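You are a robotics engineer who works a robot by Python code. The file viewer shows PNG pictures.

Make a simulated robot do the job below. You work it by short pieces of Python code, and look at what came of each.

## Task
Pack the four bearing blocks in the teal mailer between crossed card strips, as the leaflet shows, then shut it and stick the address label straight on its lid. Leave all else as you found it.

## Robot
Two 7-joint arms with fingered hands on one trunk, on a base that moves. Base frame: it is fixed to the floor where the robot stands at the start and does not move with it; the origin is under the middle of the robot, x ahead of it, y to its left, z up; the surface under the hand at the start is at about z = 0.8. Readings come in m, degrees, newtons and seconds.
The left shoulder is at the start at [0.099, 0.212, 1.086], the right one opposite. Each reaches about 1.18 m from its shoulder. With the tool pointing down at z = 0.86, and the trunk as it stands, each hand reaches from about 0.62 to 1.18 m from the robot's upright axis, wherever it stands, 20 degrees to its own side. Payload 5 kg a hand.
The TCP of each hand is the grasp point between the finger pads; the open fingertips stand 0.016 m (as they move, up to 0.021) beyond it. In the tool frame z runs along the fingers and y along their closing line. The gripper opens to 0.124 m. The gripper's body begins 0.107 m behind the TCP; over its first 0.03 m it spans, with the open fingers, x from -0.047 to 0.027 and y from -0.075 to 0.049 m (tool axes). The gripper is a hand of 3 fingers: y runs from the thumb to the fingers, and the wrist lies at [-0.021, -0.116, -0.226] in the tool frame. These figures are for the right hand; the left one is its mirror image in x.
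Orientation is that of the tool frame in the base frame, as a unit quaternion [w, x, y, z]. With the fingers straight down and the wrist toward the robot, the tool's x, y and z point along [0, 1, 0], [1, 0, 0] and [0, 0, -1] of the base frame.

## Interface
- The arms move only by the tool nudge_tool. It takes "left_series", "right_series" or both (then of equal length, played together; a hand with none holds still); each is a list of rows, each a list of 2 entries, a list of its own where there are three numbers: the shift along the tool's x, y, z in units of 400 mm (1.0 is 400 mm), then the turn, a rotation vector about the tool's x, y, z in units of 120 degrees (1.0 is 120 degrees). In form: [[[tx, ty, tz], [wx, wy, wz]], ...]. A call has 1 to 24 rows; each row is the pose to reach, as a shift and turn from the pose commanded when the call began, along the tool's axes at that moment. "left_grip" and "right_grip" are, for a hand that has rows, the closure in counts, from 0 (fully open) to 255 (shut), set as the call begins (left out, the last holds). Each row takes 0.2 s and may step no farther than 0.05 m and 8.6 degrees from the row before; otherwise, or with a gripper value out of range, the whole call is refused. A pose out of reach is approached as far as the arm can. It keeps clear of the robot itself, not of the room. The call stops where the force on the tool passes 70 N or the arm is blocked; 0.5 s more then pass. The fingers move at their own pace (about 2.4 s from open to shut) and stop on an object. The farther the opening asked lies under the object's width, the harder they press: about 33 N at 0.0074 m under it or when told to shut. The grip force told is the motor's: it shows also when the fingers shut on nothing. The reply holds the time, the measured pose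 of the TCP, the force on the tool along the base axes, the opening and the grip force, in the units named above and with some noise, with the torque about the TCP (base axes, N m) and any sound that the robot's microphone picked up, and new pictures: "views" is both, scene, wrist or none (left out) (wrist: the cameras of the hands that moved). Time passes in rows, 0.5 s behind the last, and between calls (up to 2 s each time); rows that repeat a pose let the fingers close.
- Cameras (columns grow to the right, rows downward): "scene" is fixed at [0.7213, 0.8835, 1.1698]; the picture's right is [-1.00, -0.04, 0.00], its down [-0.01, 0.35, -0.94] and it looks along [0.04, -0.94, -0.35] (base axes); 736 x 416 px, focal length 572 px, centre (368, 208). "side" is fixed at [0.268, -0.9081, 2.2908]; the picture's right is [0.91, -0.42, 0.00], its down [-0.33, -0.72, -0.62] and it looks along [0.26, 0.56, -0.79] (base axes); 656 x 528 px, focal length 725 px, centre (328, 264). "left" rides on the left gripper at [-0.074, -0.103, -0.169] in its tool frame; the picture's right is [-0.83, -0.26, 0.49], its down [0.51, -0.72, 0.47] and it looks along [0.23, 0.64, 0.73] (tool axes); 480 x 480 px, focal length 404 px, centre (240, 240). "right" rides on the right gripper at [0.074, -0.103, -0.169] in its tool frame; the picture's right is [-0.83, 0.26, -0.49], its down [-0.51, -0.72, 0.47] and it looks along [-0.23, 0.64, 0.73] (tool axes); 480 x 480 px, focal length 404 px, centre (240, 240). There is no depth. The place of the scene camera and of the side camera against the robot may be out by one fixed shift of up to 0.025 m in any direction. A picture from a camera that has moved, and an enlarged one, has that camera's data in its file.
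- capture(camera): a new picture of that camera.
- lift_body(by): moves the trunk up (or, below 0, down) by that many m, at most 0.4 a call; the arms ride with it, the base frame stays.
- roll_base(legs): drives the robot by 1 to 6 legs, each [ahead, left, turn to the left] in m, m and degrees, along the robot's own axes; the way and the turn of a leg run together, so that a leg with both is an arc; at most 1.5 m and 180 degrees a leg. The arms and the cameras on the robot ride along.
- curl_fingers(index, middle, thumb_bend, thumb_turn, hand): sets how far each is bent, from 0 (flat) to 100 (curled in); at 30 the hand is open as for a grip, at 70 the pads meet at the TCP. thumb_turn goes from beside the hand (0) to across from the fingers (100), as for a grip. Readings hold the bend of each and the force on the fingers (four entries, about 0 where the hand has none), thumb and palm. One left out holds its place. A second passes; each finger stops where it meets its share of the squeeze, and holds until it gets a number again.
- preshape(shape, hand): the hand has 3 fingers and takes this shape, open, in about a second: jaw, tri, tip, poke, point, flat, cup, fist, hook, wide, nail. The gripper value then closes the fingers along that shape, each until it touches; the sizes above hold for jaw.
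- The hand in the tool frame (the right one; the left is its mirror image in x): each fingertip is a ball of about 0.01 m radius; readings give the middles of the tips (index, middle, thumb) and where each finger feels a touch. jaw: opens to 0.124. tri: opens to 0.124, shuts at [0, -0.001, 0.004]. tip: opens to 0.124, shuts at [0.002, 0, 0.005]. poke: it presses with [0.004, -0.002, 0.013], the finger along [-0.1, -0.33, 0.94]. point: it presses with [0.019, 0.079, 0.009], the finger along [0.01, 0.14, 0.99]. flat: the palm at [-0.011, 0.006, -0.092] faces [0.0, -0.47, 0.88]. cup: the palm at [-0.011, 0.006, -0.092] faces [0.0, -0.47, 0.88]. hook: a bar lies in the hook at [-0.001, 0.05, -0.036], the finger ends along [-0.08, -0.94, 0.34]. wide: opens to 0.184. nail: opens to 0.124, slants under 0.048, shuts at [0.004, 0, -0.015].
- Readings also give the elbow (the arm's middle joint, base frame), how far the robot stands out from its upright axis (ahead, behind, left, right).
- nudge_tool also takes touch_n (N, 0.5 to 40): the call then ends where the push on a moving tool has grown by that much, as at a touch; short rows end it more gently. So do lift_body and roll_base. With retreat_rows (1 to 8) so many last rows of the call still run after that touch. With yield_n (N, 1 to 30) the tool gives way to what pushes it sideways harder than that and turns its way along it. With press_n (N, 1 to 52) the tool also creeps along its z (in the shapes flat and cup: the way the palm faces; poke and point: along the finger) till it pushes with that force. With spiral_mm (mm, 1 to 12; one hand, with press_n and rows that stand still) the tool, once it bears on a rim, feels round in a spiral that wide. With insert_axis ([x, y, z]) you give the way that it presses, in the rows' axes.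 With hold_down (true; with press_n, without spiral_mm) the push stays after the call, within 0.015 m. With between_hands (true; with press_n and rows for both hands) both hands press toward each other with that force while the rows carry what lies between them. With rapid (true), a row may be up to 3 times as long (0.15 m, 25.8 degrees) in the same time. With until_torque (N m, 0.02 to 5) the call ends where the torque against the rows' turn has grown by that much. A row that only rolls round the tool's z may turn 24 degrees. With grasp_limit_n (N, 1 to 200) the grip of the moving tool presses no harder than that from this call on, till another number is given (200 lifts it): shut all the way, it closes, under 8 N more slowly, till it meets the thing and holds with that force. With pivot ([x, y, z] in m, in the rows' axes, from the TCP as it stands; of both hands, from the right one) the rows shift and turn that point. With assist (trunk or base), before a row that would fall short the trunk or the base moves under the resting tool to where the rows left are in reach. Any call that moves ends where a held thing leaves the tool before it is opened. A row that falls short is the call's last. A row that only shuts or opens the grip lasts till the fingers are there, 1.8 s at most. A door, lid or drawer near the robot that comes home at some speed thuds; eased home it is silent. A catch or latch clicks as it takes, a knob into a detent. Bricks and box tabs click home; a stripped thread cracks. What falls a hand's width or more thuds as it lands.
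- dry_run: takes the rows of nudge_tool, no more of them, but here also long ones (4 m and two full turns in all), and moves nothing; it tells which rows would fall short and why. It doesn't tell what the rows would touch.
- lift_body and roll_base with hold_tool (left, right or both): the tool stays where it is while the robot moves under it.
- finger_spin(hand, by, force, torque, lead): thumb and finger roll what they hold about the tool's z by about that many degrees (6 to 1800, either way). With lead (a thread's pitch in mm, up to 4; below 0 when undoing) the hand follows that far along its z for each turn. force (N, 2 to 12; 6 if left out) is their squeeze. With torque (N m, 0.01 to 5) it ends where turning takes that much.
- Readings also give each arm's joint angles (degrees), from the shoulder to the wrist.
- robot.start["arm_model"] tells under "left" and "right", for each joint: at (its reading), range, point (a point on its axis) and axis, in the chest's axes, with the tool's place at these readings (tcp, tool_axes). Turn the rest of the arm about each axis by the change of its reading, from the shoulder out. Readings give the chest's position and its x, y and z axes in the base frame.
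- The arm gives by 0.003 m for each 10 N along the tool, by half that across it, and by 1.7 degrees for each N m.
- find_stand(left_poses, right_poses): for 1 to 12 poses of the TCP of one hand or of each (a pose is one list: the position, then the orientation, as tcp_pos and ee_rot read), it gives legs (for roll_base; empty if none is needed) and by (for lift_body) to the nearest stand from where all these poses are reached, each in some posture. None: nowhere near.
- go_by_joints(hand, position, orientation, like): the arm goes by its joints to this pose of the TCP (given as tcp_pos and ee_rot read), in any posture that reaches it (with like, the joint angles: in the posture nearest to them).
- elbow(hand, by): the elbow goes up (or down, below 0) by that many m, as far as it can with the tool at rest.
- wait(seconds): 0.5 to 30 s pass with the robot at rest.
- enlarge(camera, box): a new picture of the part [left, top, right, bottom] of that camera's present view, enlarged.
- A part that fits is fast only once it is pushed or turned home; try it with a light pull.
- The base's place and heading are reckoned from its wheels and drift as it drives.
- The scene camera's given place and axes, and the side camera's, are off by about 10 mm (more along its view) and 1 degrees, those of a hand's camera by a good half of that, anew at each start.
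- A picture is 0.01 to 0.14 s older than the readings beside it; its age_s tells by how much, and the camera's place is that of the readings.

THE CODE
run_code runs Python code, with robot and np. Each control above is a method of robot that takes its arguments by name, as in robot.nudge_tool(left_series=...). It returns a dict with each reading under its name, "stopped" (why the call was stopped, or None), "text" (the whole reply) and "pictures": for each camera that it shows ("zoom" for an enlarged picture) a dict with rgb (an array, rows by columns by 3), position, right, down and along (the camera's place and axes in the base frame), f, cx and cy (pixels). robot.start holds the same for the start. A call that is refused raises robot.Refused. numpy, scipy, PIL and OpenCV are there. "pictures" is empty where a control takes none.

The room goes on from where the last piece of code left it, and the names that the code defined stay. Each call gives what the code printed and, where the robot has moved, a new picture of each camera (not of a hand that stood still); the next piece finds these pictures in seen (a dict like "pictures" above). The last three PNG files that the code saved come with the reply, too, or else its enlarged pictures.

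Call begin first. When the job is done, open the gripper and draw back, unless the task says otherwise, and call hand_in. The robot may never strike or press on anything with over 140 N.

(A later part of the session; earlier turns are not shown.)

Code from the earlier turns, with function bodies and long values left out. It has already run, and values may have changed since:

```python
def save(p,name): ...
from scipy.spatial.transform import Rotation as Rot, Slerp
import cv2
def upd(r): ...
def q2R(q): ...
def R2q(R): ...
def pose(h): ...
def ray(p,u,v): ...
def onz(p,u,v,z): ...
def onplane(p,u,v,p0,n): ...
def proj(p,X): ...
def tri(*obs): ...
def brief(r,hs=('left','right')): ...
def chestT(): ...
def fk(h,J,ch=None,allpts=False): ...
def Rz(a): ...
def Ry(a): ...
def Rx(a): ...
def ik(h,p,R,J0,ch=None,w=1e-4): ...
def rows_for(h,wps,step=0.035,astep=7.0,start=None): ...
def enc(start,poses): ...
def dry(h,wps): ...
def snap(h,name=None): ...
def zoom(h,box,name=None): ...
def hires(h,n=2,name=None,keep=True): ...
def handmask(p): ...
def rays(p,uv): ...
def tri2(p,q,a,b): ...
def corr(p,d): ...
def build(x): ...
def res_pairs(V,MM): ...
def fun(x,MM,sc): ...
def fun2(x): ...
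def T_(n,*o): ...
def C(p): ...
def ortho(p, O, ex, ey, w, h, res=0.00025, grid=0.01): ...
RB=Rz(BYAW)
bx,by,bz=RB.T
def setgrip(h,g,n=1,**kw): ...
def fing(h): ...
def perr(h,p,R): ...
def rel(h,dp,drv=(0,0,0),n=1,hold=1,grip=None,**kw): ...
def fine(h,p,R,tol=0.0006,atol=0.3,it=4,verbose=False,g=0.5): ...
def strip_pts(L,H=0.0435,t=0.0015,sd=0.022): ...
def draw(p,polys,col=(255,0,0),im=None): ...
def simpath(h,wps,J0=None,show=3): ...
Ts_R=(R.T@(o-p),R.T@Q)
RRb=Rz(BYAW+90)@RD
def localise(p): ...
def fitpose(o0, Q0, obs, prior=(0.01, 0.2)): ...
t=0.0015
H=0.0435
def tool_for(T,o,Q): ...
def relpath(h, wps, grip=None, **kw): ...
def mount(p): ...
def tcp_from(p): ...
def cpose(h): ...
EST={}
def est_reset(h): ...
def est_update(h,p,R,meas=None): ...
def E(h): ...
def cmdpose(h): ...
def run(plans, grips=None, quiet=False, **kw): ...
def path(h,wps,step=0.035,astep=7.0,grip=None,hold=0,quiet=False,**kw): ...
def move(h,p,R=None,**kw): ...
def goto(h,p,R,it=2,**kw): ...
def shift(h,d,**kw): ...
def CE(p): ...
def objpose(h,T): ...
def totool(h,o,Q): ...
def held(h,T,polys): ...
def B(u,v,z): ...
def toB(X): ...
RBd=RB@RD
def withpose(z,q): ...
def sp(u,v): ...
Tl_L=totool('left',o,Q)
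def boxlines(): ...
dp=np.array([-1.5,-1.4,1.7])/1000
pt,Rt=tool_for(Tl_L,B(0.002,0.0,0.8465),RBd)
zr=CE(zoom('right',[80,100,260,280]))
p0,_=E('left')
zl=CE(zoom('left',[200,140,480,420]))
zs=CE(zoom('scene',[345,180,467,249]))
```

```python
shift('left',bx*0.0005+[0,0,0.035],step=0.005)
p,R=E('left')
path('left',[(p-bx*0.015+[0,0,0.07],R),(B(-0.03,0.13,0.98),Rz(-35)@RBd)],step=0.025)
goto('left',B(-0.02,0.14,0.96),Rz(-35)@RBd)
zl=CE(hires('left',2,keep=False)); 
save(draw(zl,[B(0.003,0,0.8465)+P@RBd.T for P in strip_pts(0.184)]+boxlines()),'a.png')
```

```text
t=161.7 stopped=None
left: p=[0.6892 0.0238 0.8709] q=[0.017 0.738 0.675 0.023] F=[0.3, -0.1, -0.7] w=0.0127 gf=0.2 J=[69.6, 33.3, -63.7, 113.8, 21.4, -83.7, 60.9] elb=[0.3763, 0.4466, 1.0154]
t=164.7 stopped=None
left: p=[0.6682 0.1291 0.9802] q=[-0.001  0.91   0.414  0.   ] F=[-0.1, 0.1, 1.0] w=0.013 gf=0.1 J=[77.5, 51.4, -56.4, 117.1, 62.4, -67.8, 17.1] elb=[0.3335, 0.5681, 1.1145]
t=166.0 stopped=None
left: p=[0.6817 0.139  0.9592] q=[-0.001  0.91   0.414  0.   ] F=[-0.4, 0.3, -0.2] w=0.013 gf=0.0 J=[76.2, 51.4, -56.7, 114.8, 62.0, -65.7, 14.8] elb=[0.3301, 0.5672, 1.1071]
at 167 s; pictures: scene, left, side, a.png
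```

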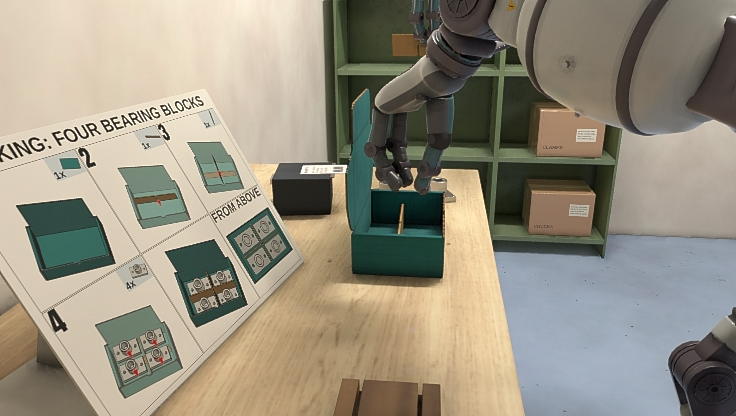

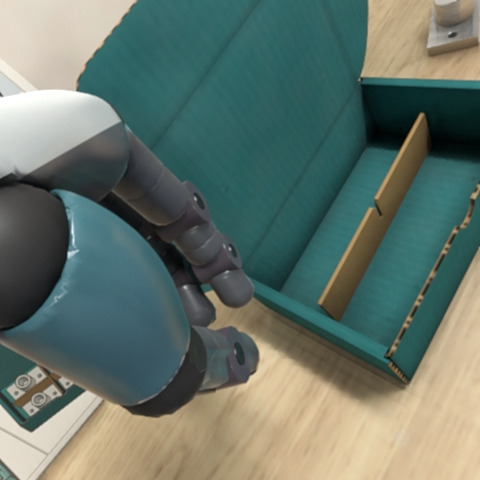

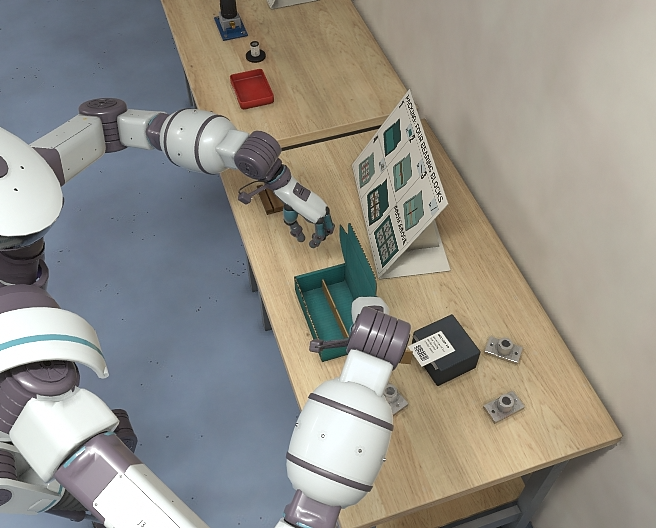

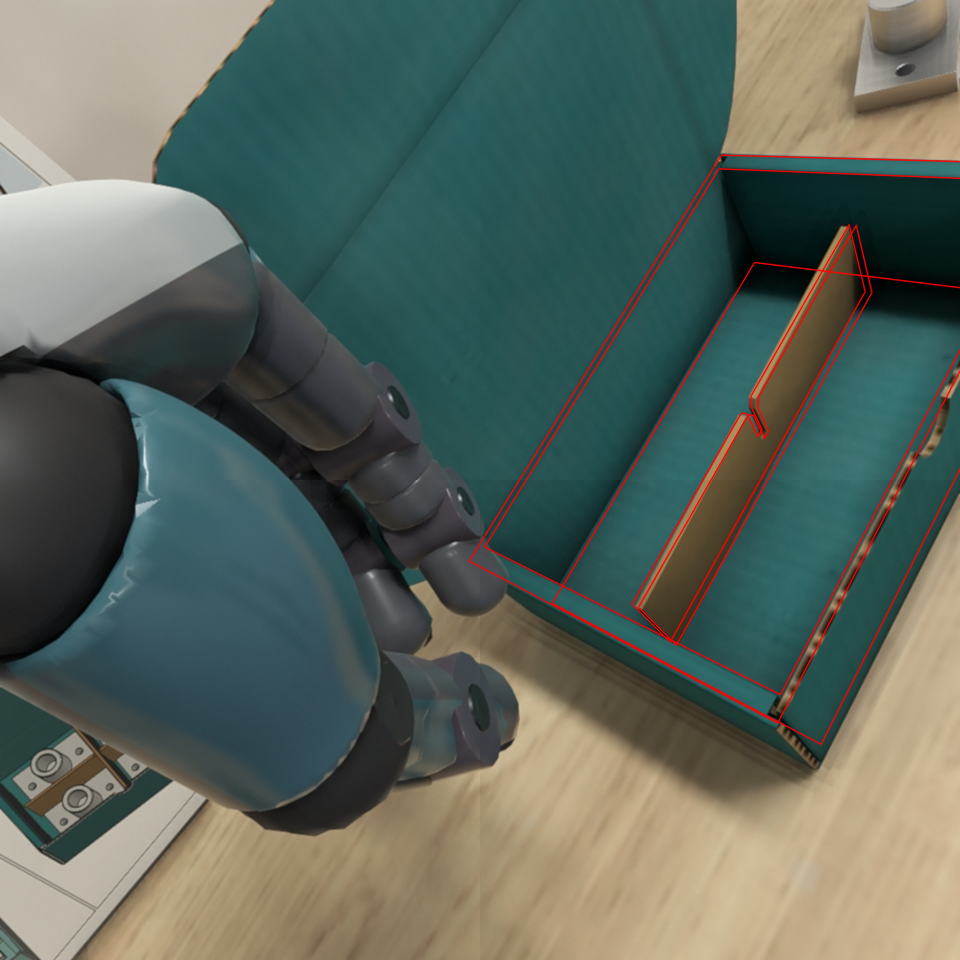

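```python
goto('left',B(-0.03,0.16,0.95),Rz(-35)@RBd,quiet=True)
Qs=RRb@Ts_R[1]; Qs=RRb@np.diag([-1,1,-1]); print(Qs)
pt,Rt=tool_for(Ts_R,B(-0.010,0,0.885),Qs)
path('right',[(B(-0.055,-0.12,1.05),RRb),(pt+[0,0,0.06]-bx*0.005,Rt)],step=0.03)
goto('right',pt,Rt,step=0.015); fing('right')
SP=strip_pts(0.116); LP=strip_pts(0.184)
zl=CE(zoom('left',[280,60,480,260])); save(cv2.resize(zl['rgb'],None,fx=2,fy=2,interpolation=cv2.INTER_CUBIC),'a.png')
zs=CE(zoom('scene',[345,170,467,239])); save(cv2.resize(zs['rgb'],None,fx=2,fy=2,interpolation=cv2.INTER_CUBIC),'b.png')
zr=CE(zoom('right',[160,230,410,480])); save(cv2.resize(zr['rgb'],None,fx=2,fy=2,interpolation=cv2.INTER_CUBIC),'c.png')
```

```text
[[ 0.9943  0.1063  0.    ]
 [-0.1063  0.9943  0.    ]
 [ 0.      0.      1.    ]]
t=171.8 stopped=None
right: p=[0.6379 0.0029 0.983 ] q=[0.    0.051 0.999 0.001] F=[-0.1, -0.5, -0.7] w=0.0 gf=12.2 J=[76.1, 33.7, -51.9, 107.8, 79.6, -78.2, -23.8] elb=[0.4055, -0.4524, 1.0524]
t=173.3 stopped=None
right: p=[0.6429 0.0023 0.9236] q=[0.001 0.051 0.999 0.001] F=[0.3, 0.3, 0.4] w=0.0 gf=12.2 J=[72.8, 33.9, -54.2, 105.2, 77.4, -73.8, -27.6] elb=[0.3869, -0.4516, 1.0364]
right w 0.0 gf 12.0 jaw bend [70.0, 70.0, 70.0, 100.0] tips [[0.0097, 0.0078, 0.0055], [-0.0146, 0.0092, 0.0042], [0.0012, -0.0099, 0.0025]] ff [7.1, 3.7, 0.0, 0.0, 10.8, 0.0]
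at 174 s; pictures: scene, right, left, side, a.png, b.png, c.png
```

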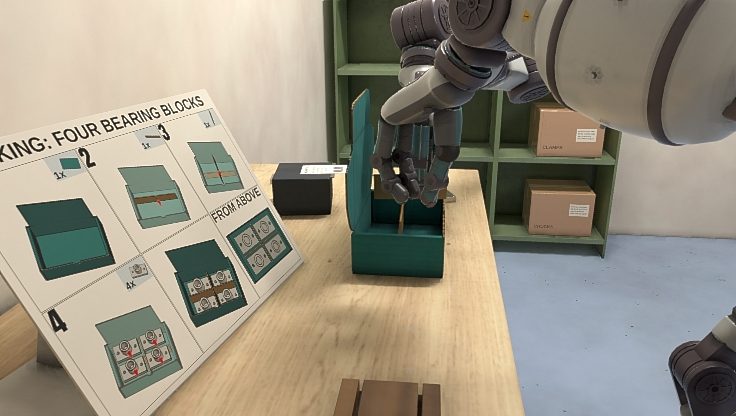

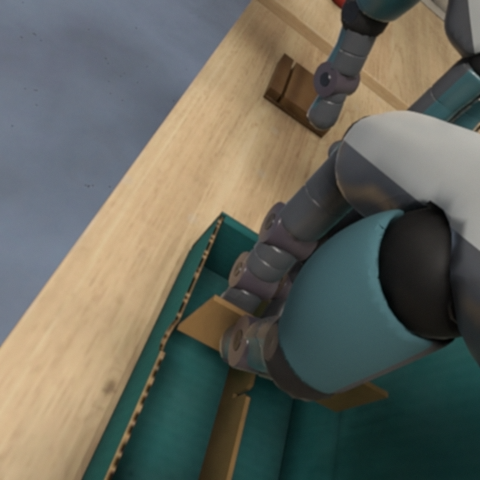

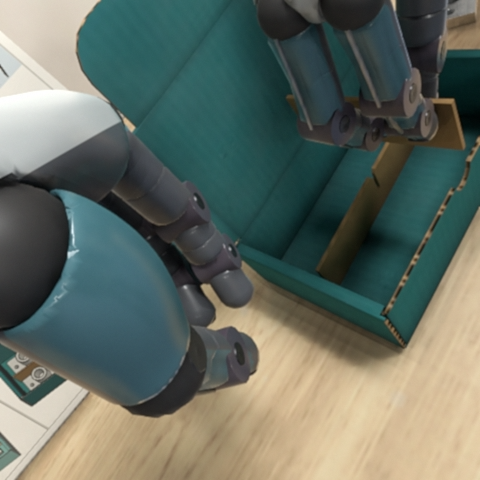

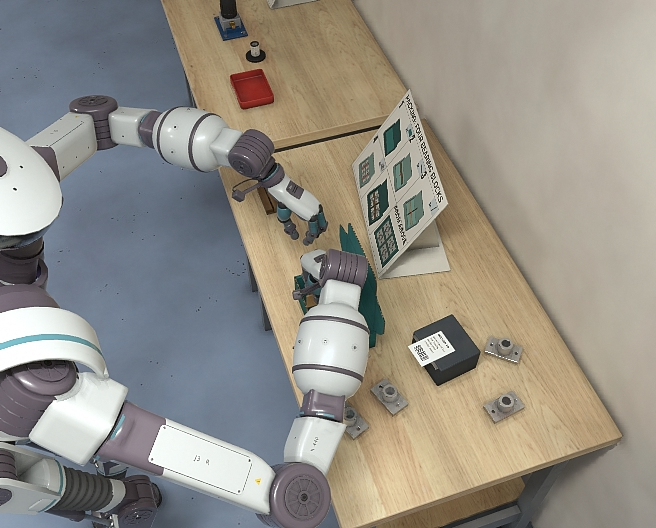

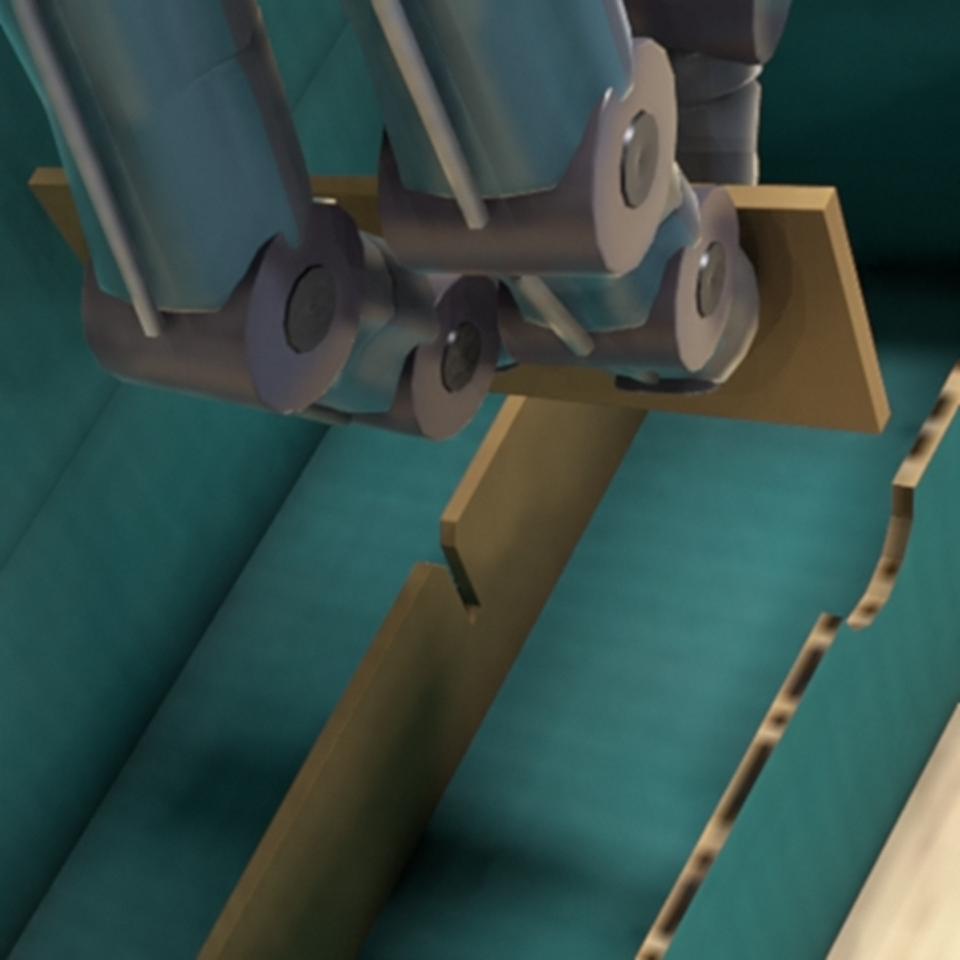

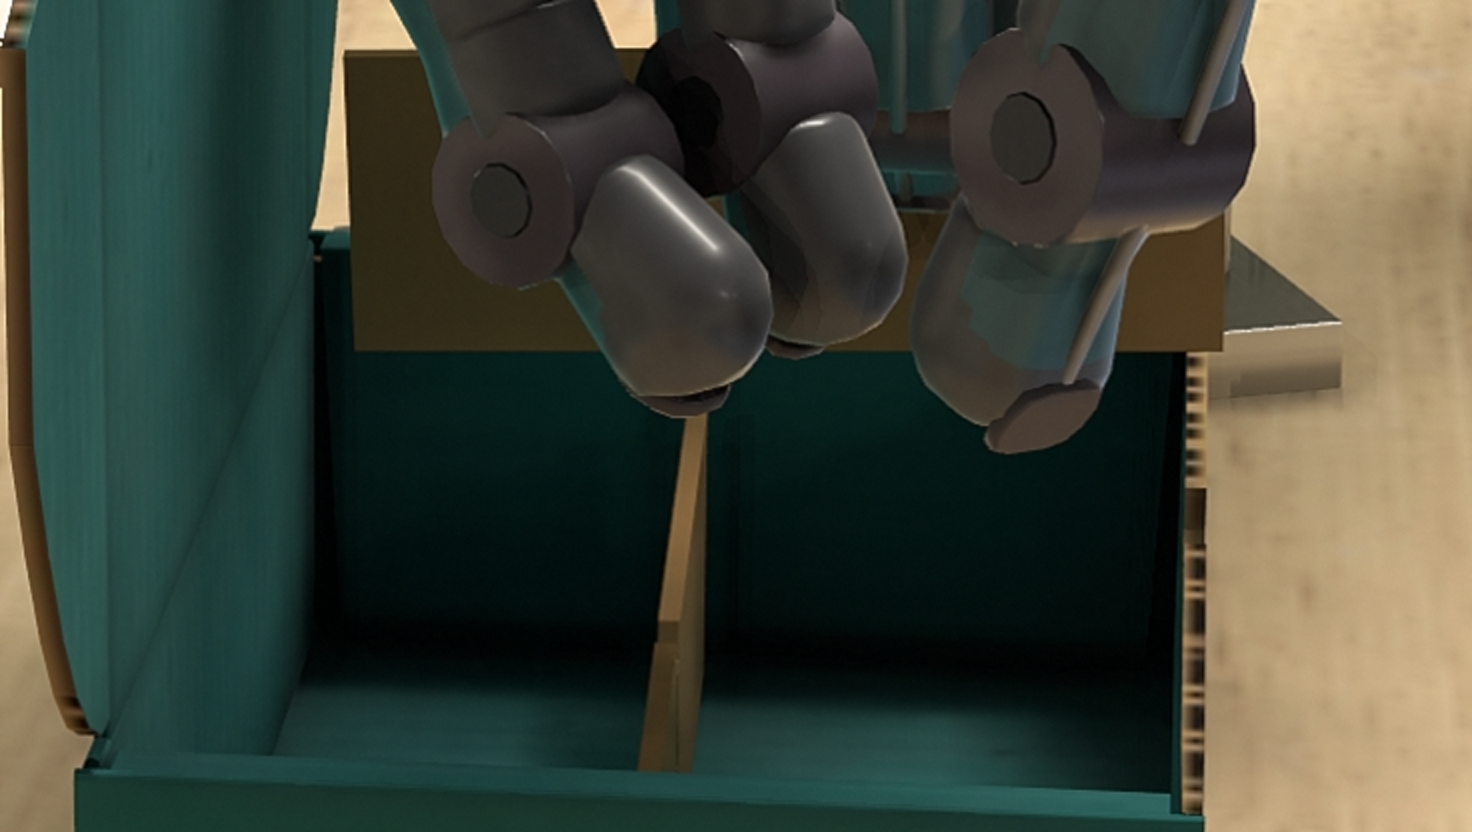

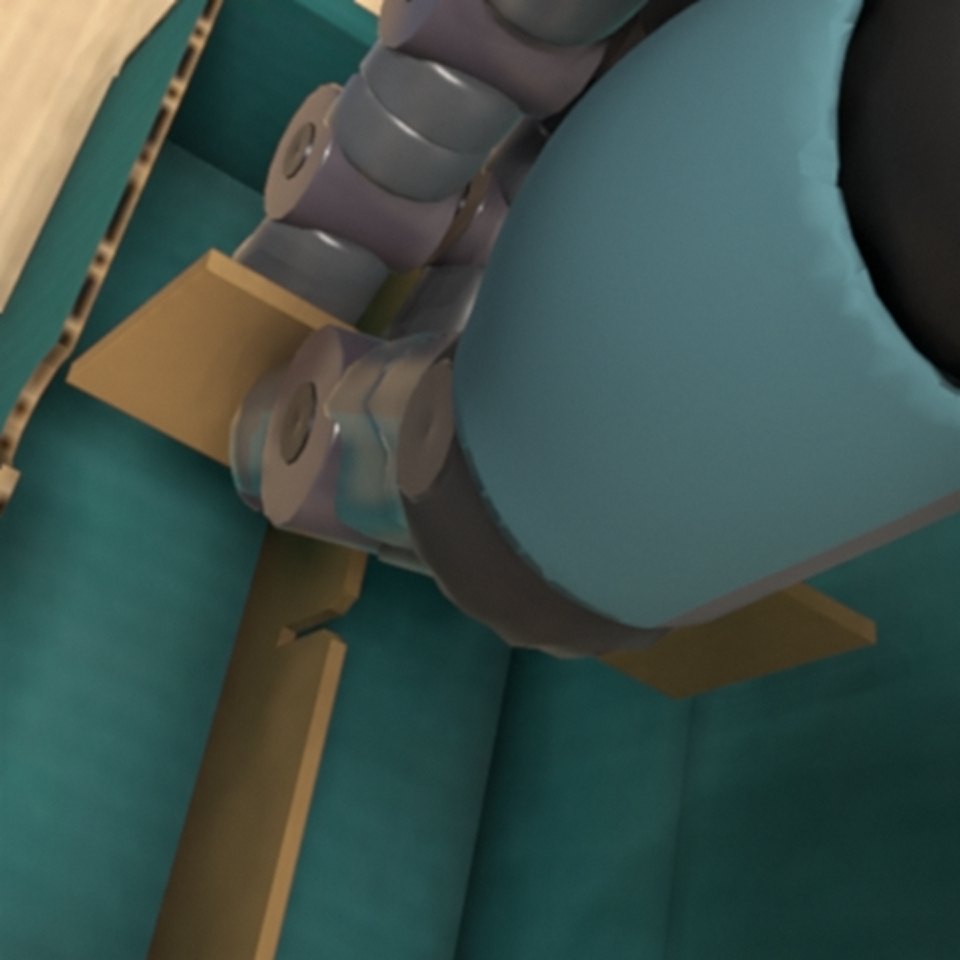

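```python
Ls=0.058
h2=lambda u,v:(u/2,v/2)
obs=[(zl,(Ls,-t,H),*h2(36,168)),(zl,(Ls,t,H),*h2(29,184)),(zl,(-Ls,-t,H),*h2(835,187)),(zl,(-Ls,t,H),*h2(824,210)),(zl,(-Ls,t,0),*h2(881,433)),(zl,(-Ls,-t,0),*h2(890,413)),
(zs,(Ls,t,H),*h2(344,57)),(zs,(Ls,t,0),*h2(355,351)),(zs,(-Ls,t,0),*h2(1222,351)),
(zr,(-Ls,t,H),*h2(212,249)),(zr,(-Ls,-t,H),*h2(206,270)),(zr,(-Ls,-t,0),*h2(67,381)),(zr,(Ls,t,H),*h2(876,623)),(zr,(Ls,-t,H),*h2(875,643)),(zr,(Ls,-t,0),*h2(677,698))]
o,Q=fitpose(*objpose('right',Ts_R),obs); Ts_R=totool('right',o,Q); print(Ts_R,'\nshort in box',toB(o),np.degrees(Rot.from_matrix(RB.T@Q).as_rotvec()))
for nm,ob in dict(mv_pu=[(zl,*h2(441,520)),(zr,*h2(346,645)),(zs,*h2(657,620))],mv_mu=[(zl,*h2(456,522)),(zr,*h2(334,640)),(zs,*h2(678,621))],pv_pu=[(zl,*h2(415,563)),(zr,*h2(357,598)),(zs,*h2(653,643))],pv_mu=[(zl,*h2(430,566)),(zr,*h2(344,592)),(zs,*h2(675,644))]).items():
    X,e=tri(*ob); print(nm,toB(X),e)
print('far end',toB(onz(zs,696/2,410/2,0.8465)), 'near end',toB(onz(zs,650/2,768/2,0.8465)))
```

```text
fit shift mm [-1.5634 -2.5098 -0.3476] rot deg [-2.8778  2.1347  1.2653] res mm [-0.3  0.3 -0.6  0.3 -0.1 -0.4 -0.  -0.6  0.4  0.7  0.4  0.7  0.5 -0.5  0.7  1.   0.8  0.8  0.4  0.   0.4 -0.2 -0.6  0.7  1.   0.1  1.3  0.1 -0.3
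  0.7]
(array([-0.0311, -0.0023,  0.0379]), array([[-0.9993,  0.0212, -0.0309],
       [ 0.0196,  0.9984,  0.0526],
       [ 0.0319,  0.052 , -0.9981]])) 
short in box [-0.0112 -0.0027  0.8848] [-3.1162  1.8111  1.2972]
mv_pu [ 0.0058 -0.0043  0.8452] [0.0003, 0.0005, 0.0006]
mv_mu [ 0.0031 -0.0045  0.8452] [0.0003, 0.0004, 0.0004]
pv_pu [0.0058 0.0045 0.845 ] [0.0002, 0.0006, 0.0005]
pv_mu [0.0029 0.0044 0.845 ] [0.0002, 0.0006, 0.0003]
far end [ 0.0068 -0.0885  0.8465] near end [0.003  0.0525 0.8465]
at 174 s; pictures: none, as the robot has not moved
```

```python
goto('left',B(-0.03,0.16,0.99),Rz(-30)@RBd,quiet=True)
Qt=Rz(0.8)@RB
pt,Rt=tool_for(Ts_R,B(0.0032,0.0,0.880),Qt); goto('right',pt,Rt,step=0.006)
pt,Rt=tool_for(Ts_R,B(0.0032,0.0,0.853),Qt); goto('right',pt,Rt,step=0.005,touch_n=2.5)
LW=[B(0.0044,0,0.845)+P@(Rz(1.2)@RBd).T for P in LP]
def ov(z,name,fx=2):
    zz=dict(z); zz['rgb']=cv2.resize(z['rgb'],None,fx=fx,fy=fx,interpolation=cv2.INTER_CUBIC); zz['f']=z['f']*fx; zz['cx']=z['cx']*fx; zz['cy']=z['cy']*fx; return zz
zl=CE(zoom('left',[280,90,480,290])); z2=ov(zl,''); save(draw(z2,LW,(0,255,0),draw(z2,held('right',Ts_R,SP))),'a.png')
zs=CE(zoom('scene',[345,170,467,239])); z2=ov(zs,''); save(draw(z2,LW,(0,255,0),draw(z2,held('right',Ts_R,SP))),'b.png')
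zr=CE(zoom('right',[160,230,410,480])); z2=ov(zr,''); save(draw(z2,LW,(0,255,0),draw(z2,held('right',Ts_R,SP))),'c.png')
```

```text
t=177.2 stopped=None
right: p=[0.656  0.0011 0.9174] q=[0.016 0.055 0.998 0.022] F=[-0.2, -0.5, 0.0] w=0.0 gf=12.0 J=[71.4, 34.2, -53.2, 104.4, 77.0, -70.8, -30.1] elb=[0.3816, -0.4559, 1.03]
t=178.8 stopped=None
right: p=[0.6583 0.001  0.8897] q=[0.016 0.056 0.998 0.026] F=[-0.3, 0.1, -0.6] w=0.0001 gf=12.2 J=[69.5, 34.0, -53.6, 103.1, 76.2, -68.8, -32.0] elb=[0.3739, -0.455, 1.0198]
at 180 s; pictures: scene, right, left, side, a.png, b.png, c.png
```

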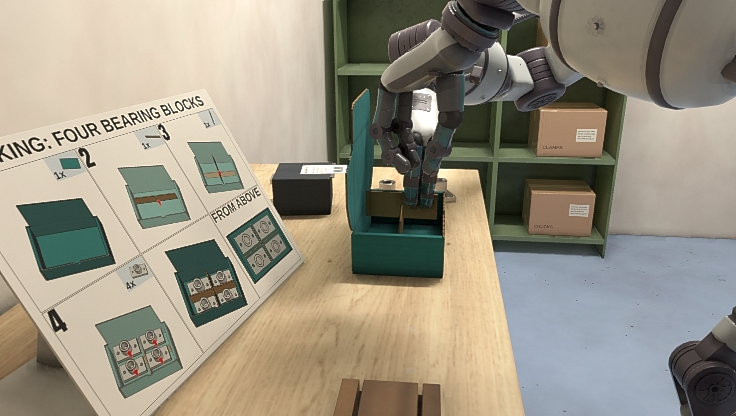

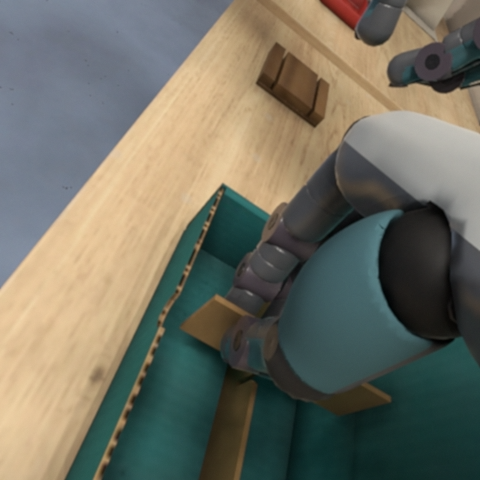

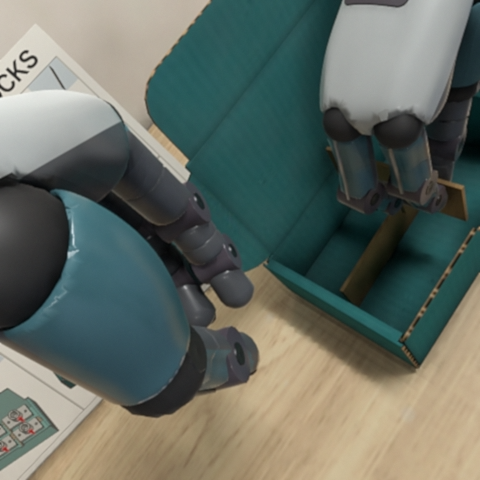

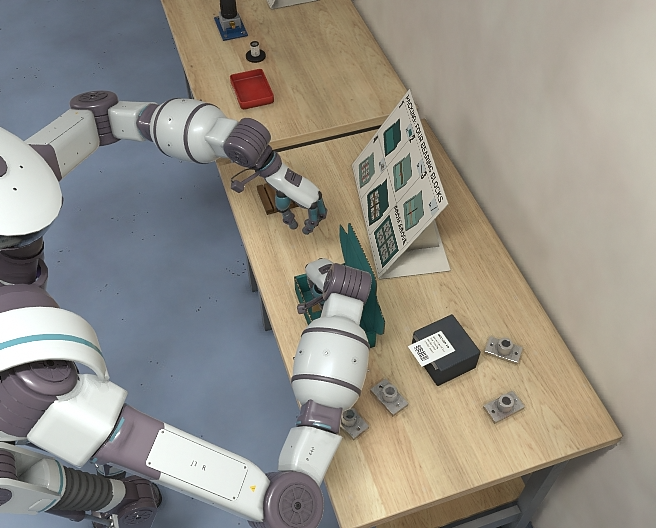

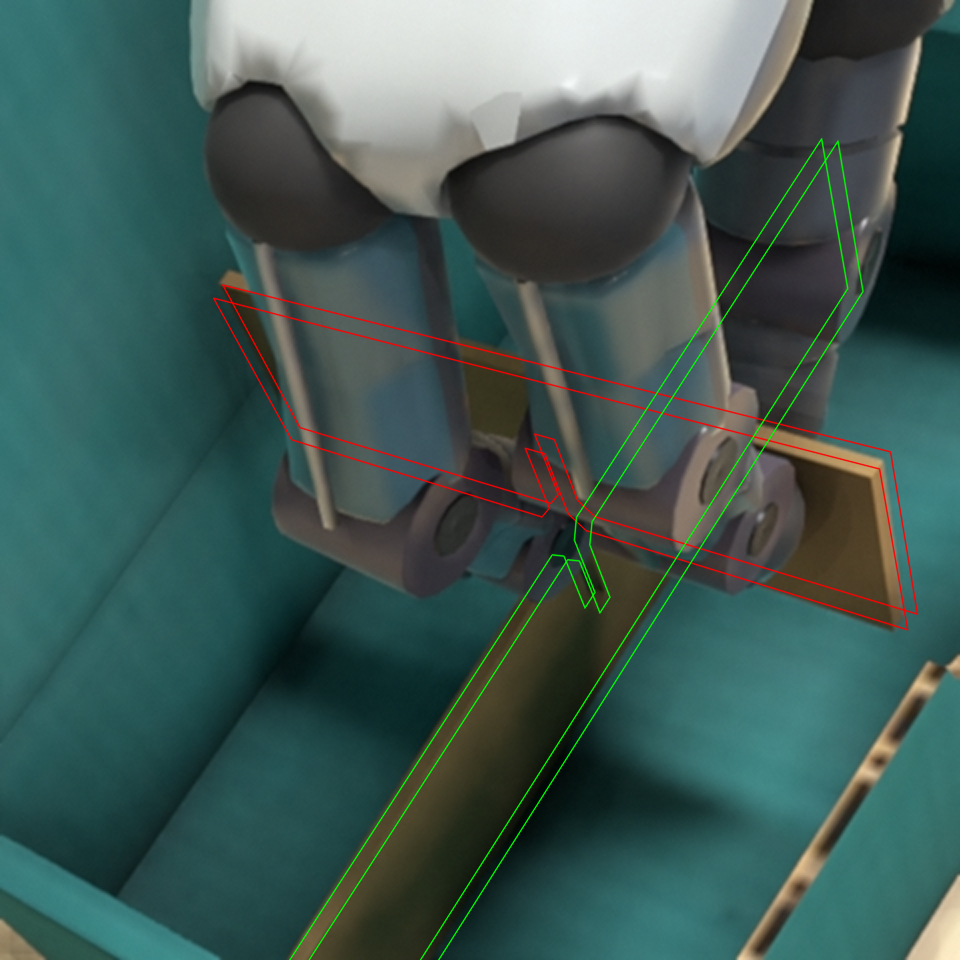

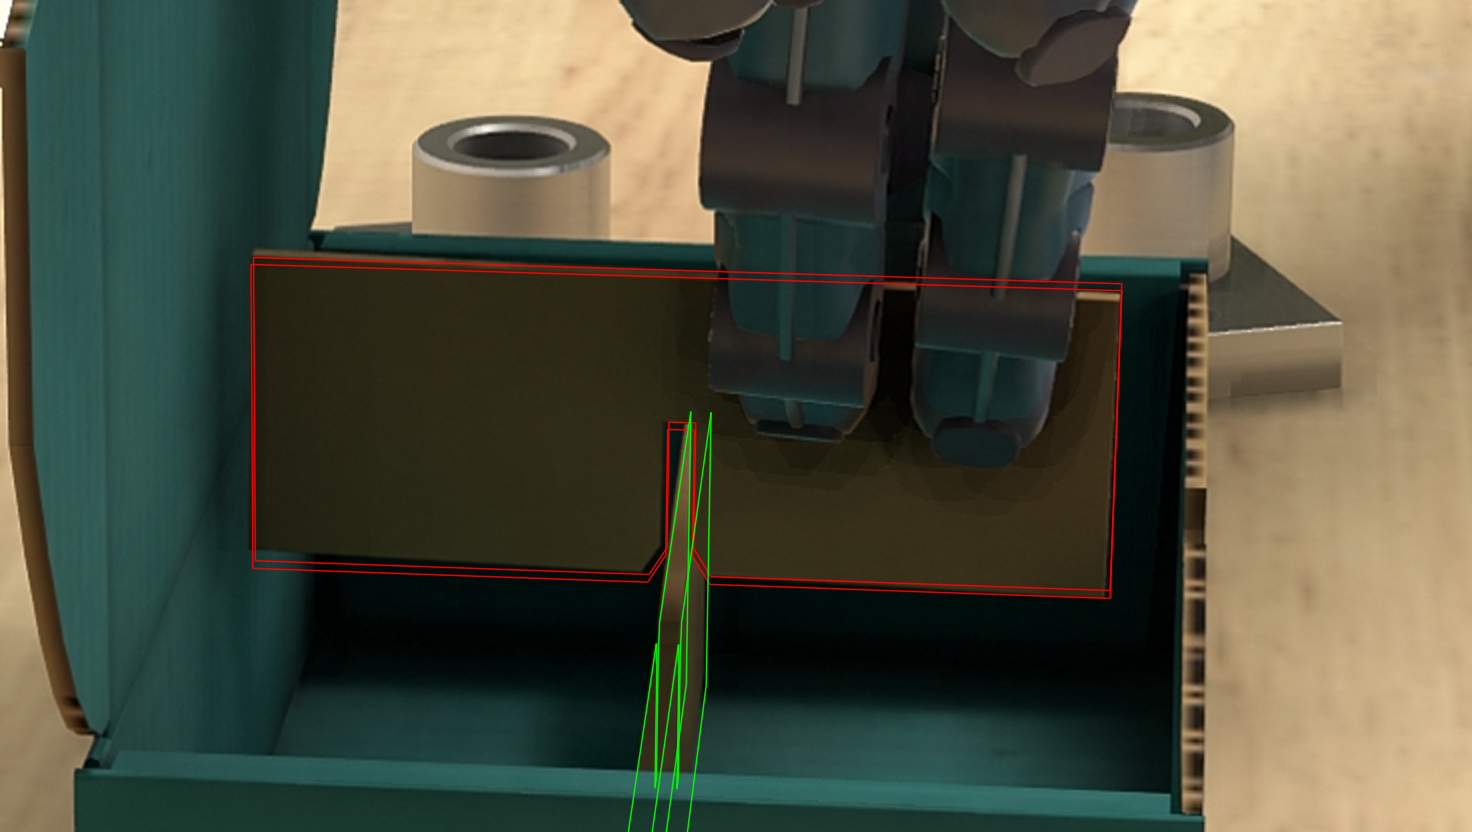

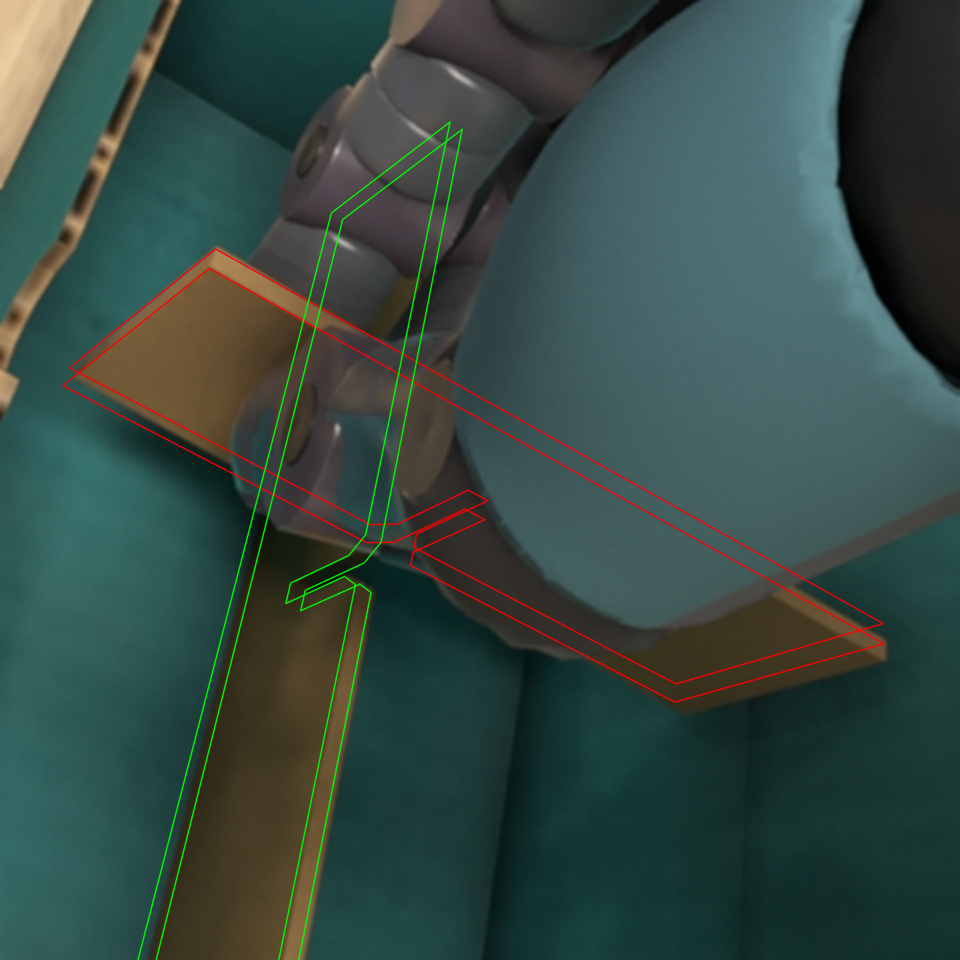

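```python
obs=[(zl,(Ls,-t,H),*h2(230,271)),(zl,(Ls,t,H),*h2(221,284)),(zl,(-Ls,-t,H),*h2(882,459)),(zl,(-Ls,t,H),*h2(871,477)),(zl,(-Ls,t,0),*h2(893,629)),
(zs,(Ls,t,H),*h2(253,256)),(zs,(Ls,t,0),*h2(250,550)),(zs,(-Ls,t,H),*h2(1120,301)),(zs,(-Ls,t,0),*h2(1106,595)),
(zr,(-Ls,t,H),*h2(217,246)),(zr,(-Ls,-t,H),*h2(210,267)),(zr,(-Ls,-t,0),*h2(72,378)),(zr,(Ls,t,H),*h2(886,640)),(zr,(Ls,-t,H),*h2(886,660)),(zr,(Ls,-t,0),*h2(687,715))]
o,Q=fitpose(*objpose('right',Ts_R),obs); Ts_R=totool('right',o,Q); print('short in box',toB(o),np.degrees(Rot.from_matrix(RB.T@Q).as_rotvec()))
pt,Rt=tool_for(Ts_R,B(0.004,0.0,0.852),Qt); move('right',pt,Rt,step=0.003,hold=1)
pt,Rt=tool_for(Ts_R,B(0.004,0.0,0.830),Qt); move('right',pt,Rt,step=0.002,touch_n=2.5)
def look3():
    global zl,zs,zr
    zl=CE(zoom('left',[280,90,480,290])); z2=ov(zl,''); save(z2,'a.png')
    zs=CE(zoom('scene',[345,180,467,249])); z2=ov(zs,''); save(z2,'b.png')
    zr=CE(zoom('right',[160,230,410,480])); z2=ov(zr,''); save(draw(z2,LW,(0,255,0),draw(z2,held('right',Ts_R,SP))),'c.png')
look3()
```

```text
fit shift mm [ 0.6876 -0.6463  0.3539] rot deg [ 0.1664 -0.6318 -1.7757] res mm [-0.4 -0.1 -0.5 -0.1  0.4 -0.1  0.3 -0.2  0.8  1.  -0.3 -0.6 -0.1  0.7 -0.1 -0.8 -0.3  1.1  0.3 -0.2  0.3 -0.5 -0.4  0.5  0.6 -0.   0.7  0.  -0.9
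  0.4]
short in box [ 0.0039 -0.0003  0.8533] [ 0.241  -0.5913 -0.9657]
t=180.5 stopped=None
right: p=[0.6563 0.0022 0.8894] q=[0.012 0.043 0.999 0.023] F=[-0.5, -0.5, 0.2] w=0.0001 gf=12.2 J=[70.0, 33.7, -53.9, 102.3, 77.3, -69.8, -33.6] elb=[0.3791, -0.4519, 1.0192]
t=183.3 stopped=None
right: p=[0.6572 0.0013 0.8683] q=[0.012 0.043 0.999 0.023] F=[0.3, -0.5, 0.2] w=0.0 gf=11.8 J=[68.7, 33.5, -54.3, 101.1, 76.6, -68.6, -35.0] elb=[0.372, -0.4534, 1.0122]
at 183 s; pictures: scene, right, side, a.png, b.png, c.png
```

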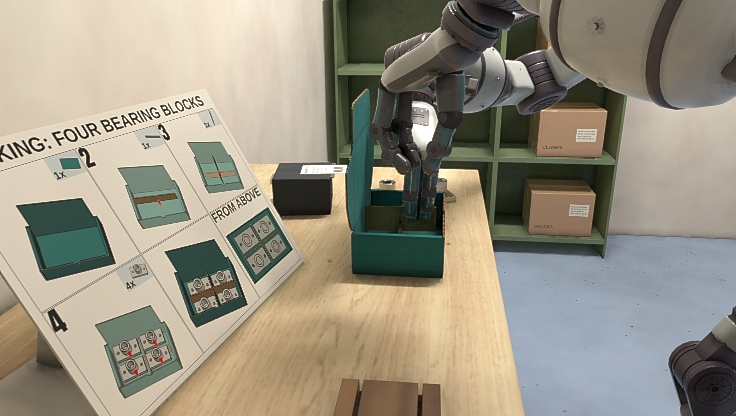

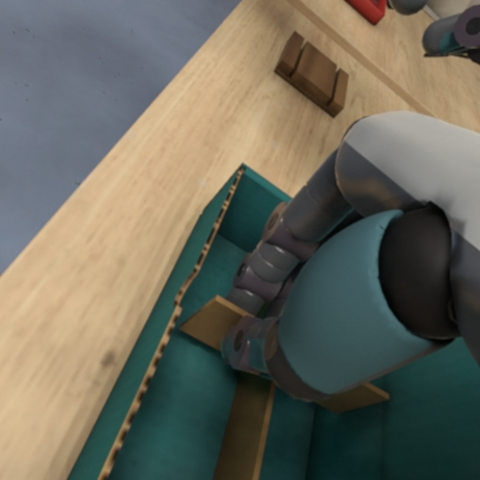

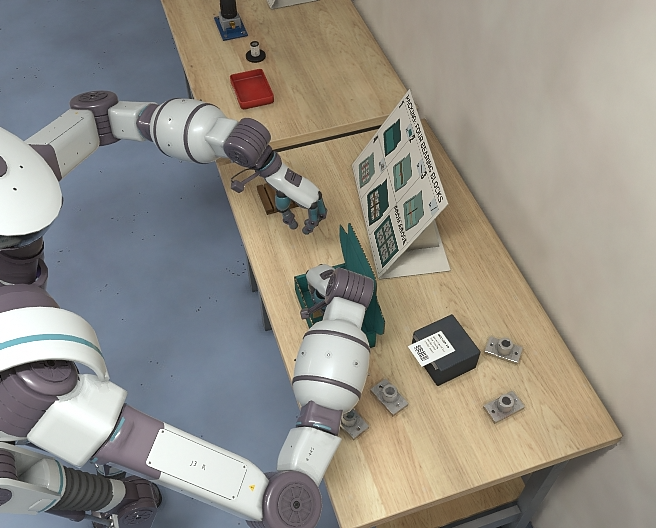

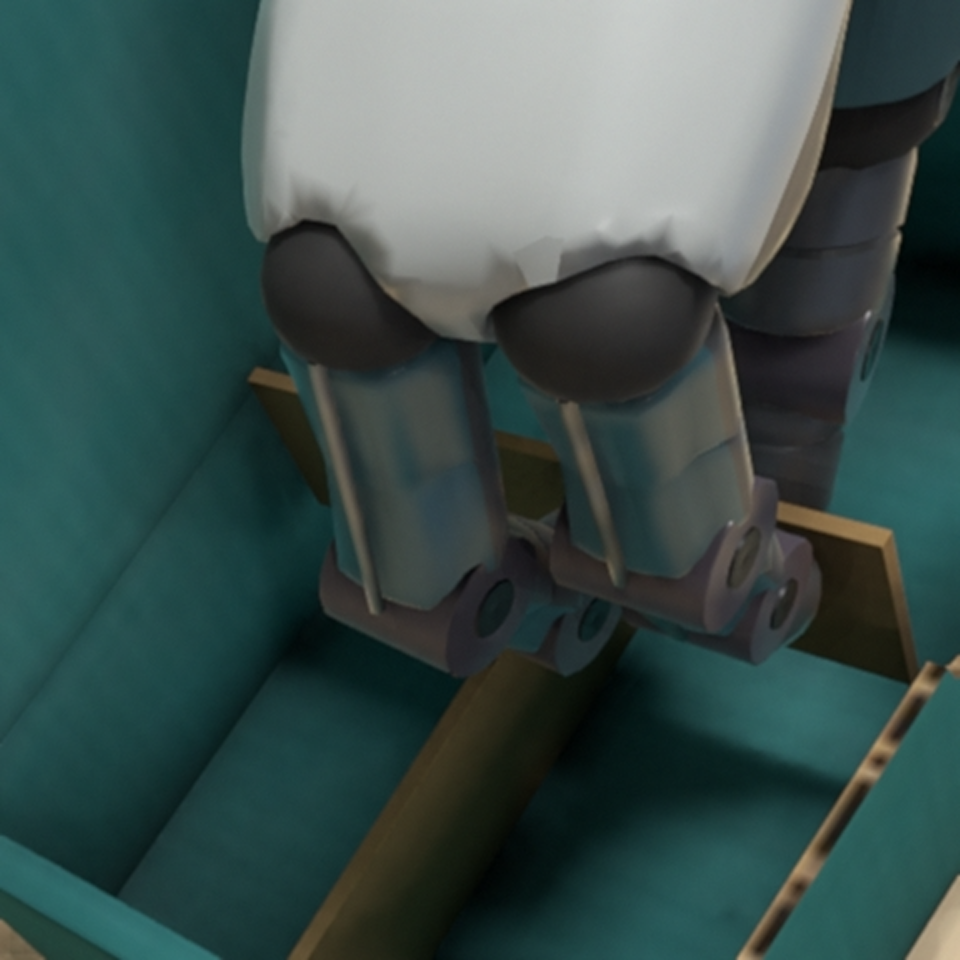

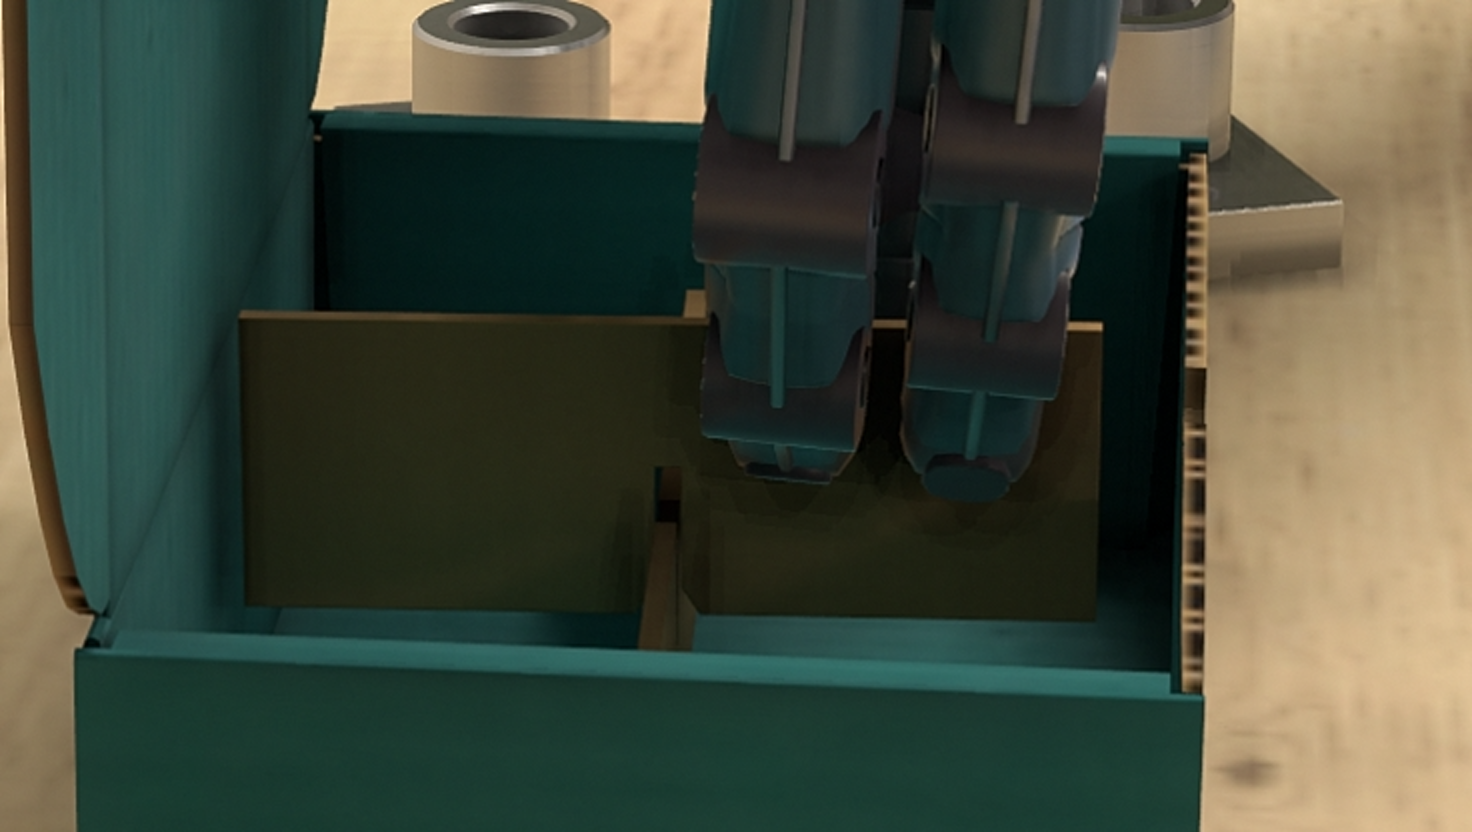

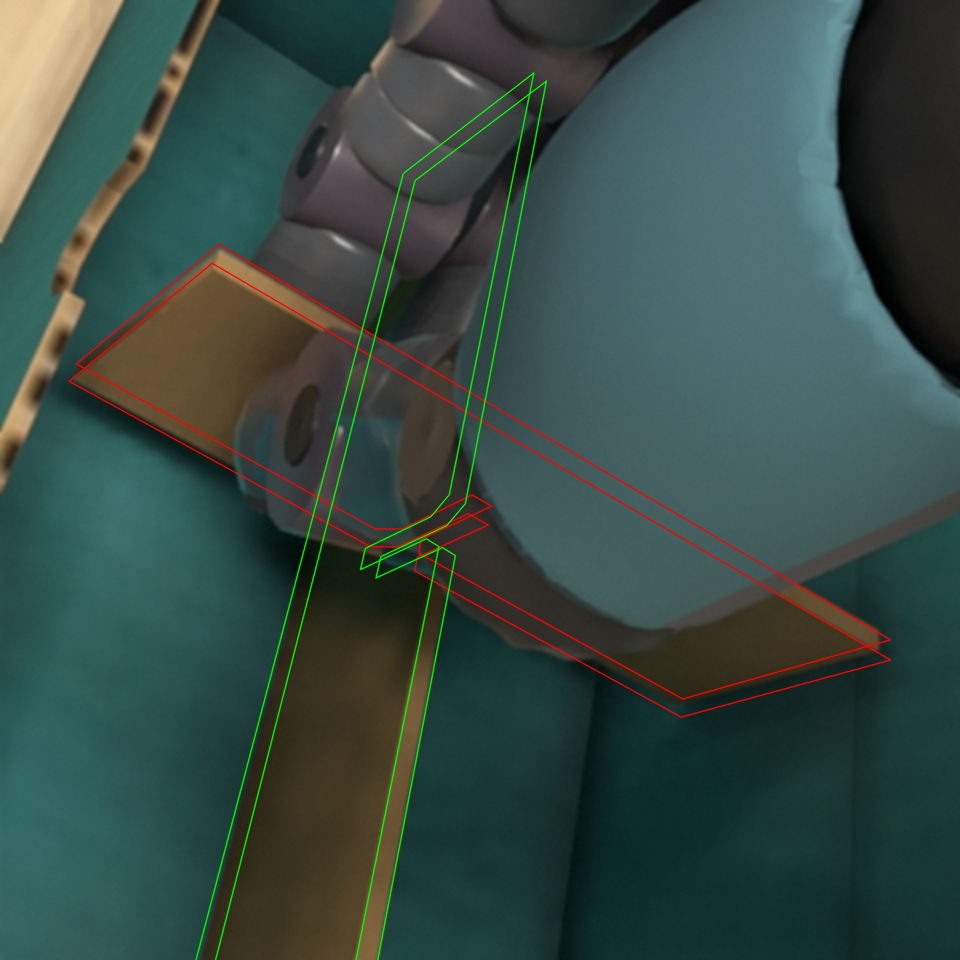

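```python
pt,Rt=tool_for(Ts_R,B(0.0027,0.0,0.826),Qt); move('right',pt,Rt,step=0.002,touch_n=2.5)
pt,Rt=tool_for(Ts_R,B(0.0025,0.0,0.798),Qt); r=move('right',pt,Rt,step=0.002,touch_n=3); print(toB(objpose('right',Ts_R)[0])); fing('right')
look3()
```

```text
t=184.3 stopped=None
right: p=[0.6542 0.0005 0.8616] q=[0.012 0.043 0.999 0.023] F=[0.6, 0.4, -0.3] w=0.0 gf=12.4 J=[68.2, 33.6, -54.5, 101.3, 76.3, -68.2, -35.1] elb=[0.3677, -0.452, 1.0098]
t=187.6 stopped=stopped in row 14 (right hand): the force on the tool changed by as much as was asked; the commanded pose now lies on the row's line, as far along as the tool got
right: p=[0.6552 0.0012 0.8398] q=[0.011 0.041 0.999 0.026] F=[-0.4, 0.2, -0.1] w=0.0 gf=12.1 J=[66.8, 33.2, -54.7, 99.7, 76.2, -66.8, -37.4] elb=[0.3622, -0.4505, 0.9993]
[0.0024 0.0001 0.8028]
right w 0.0 gf 12.1 jaw bend [70.0, 70.0, 70.0, 100.0] tips [[0.0075, 0.0087, 0.0032], [-0.0158, 0.0087, 0.0045], [-0.001, -0.0103, 0.0029]] ff [7.4, 3.3, 0.0, 0.0, 10.9, 0.0]
at 188 s; pictures: scene, right, side, a.png, b.png, c.png
```

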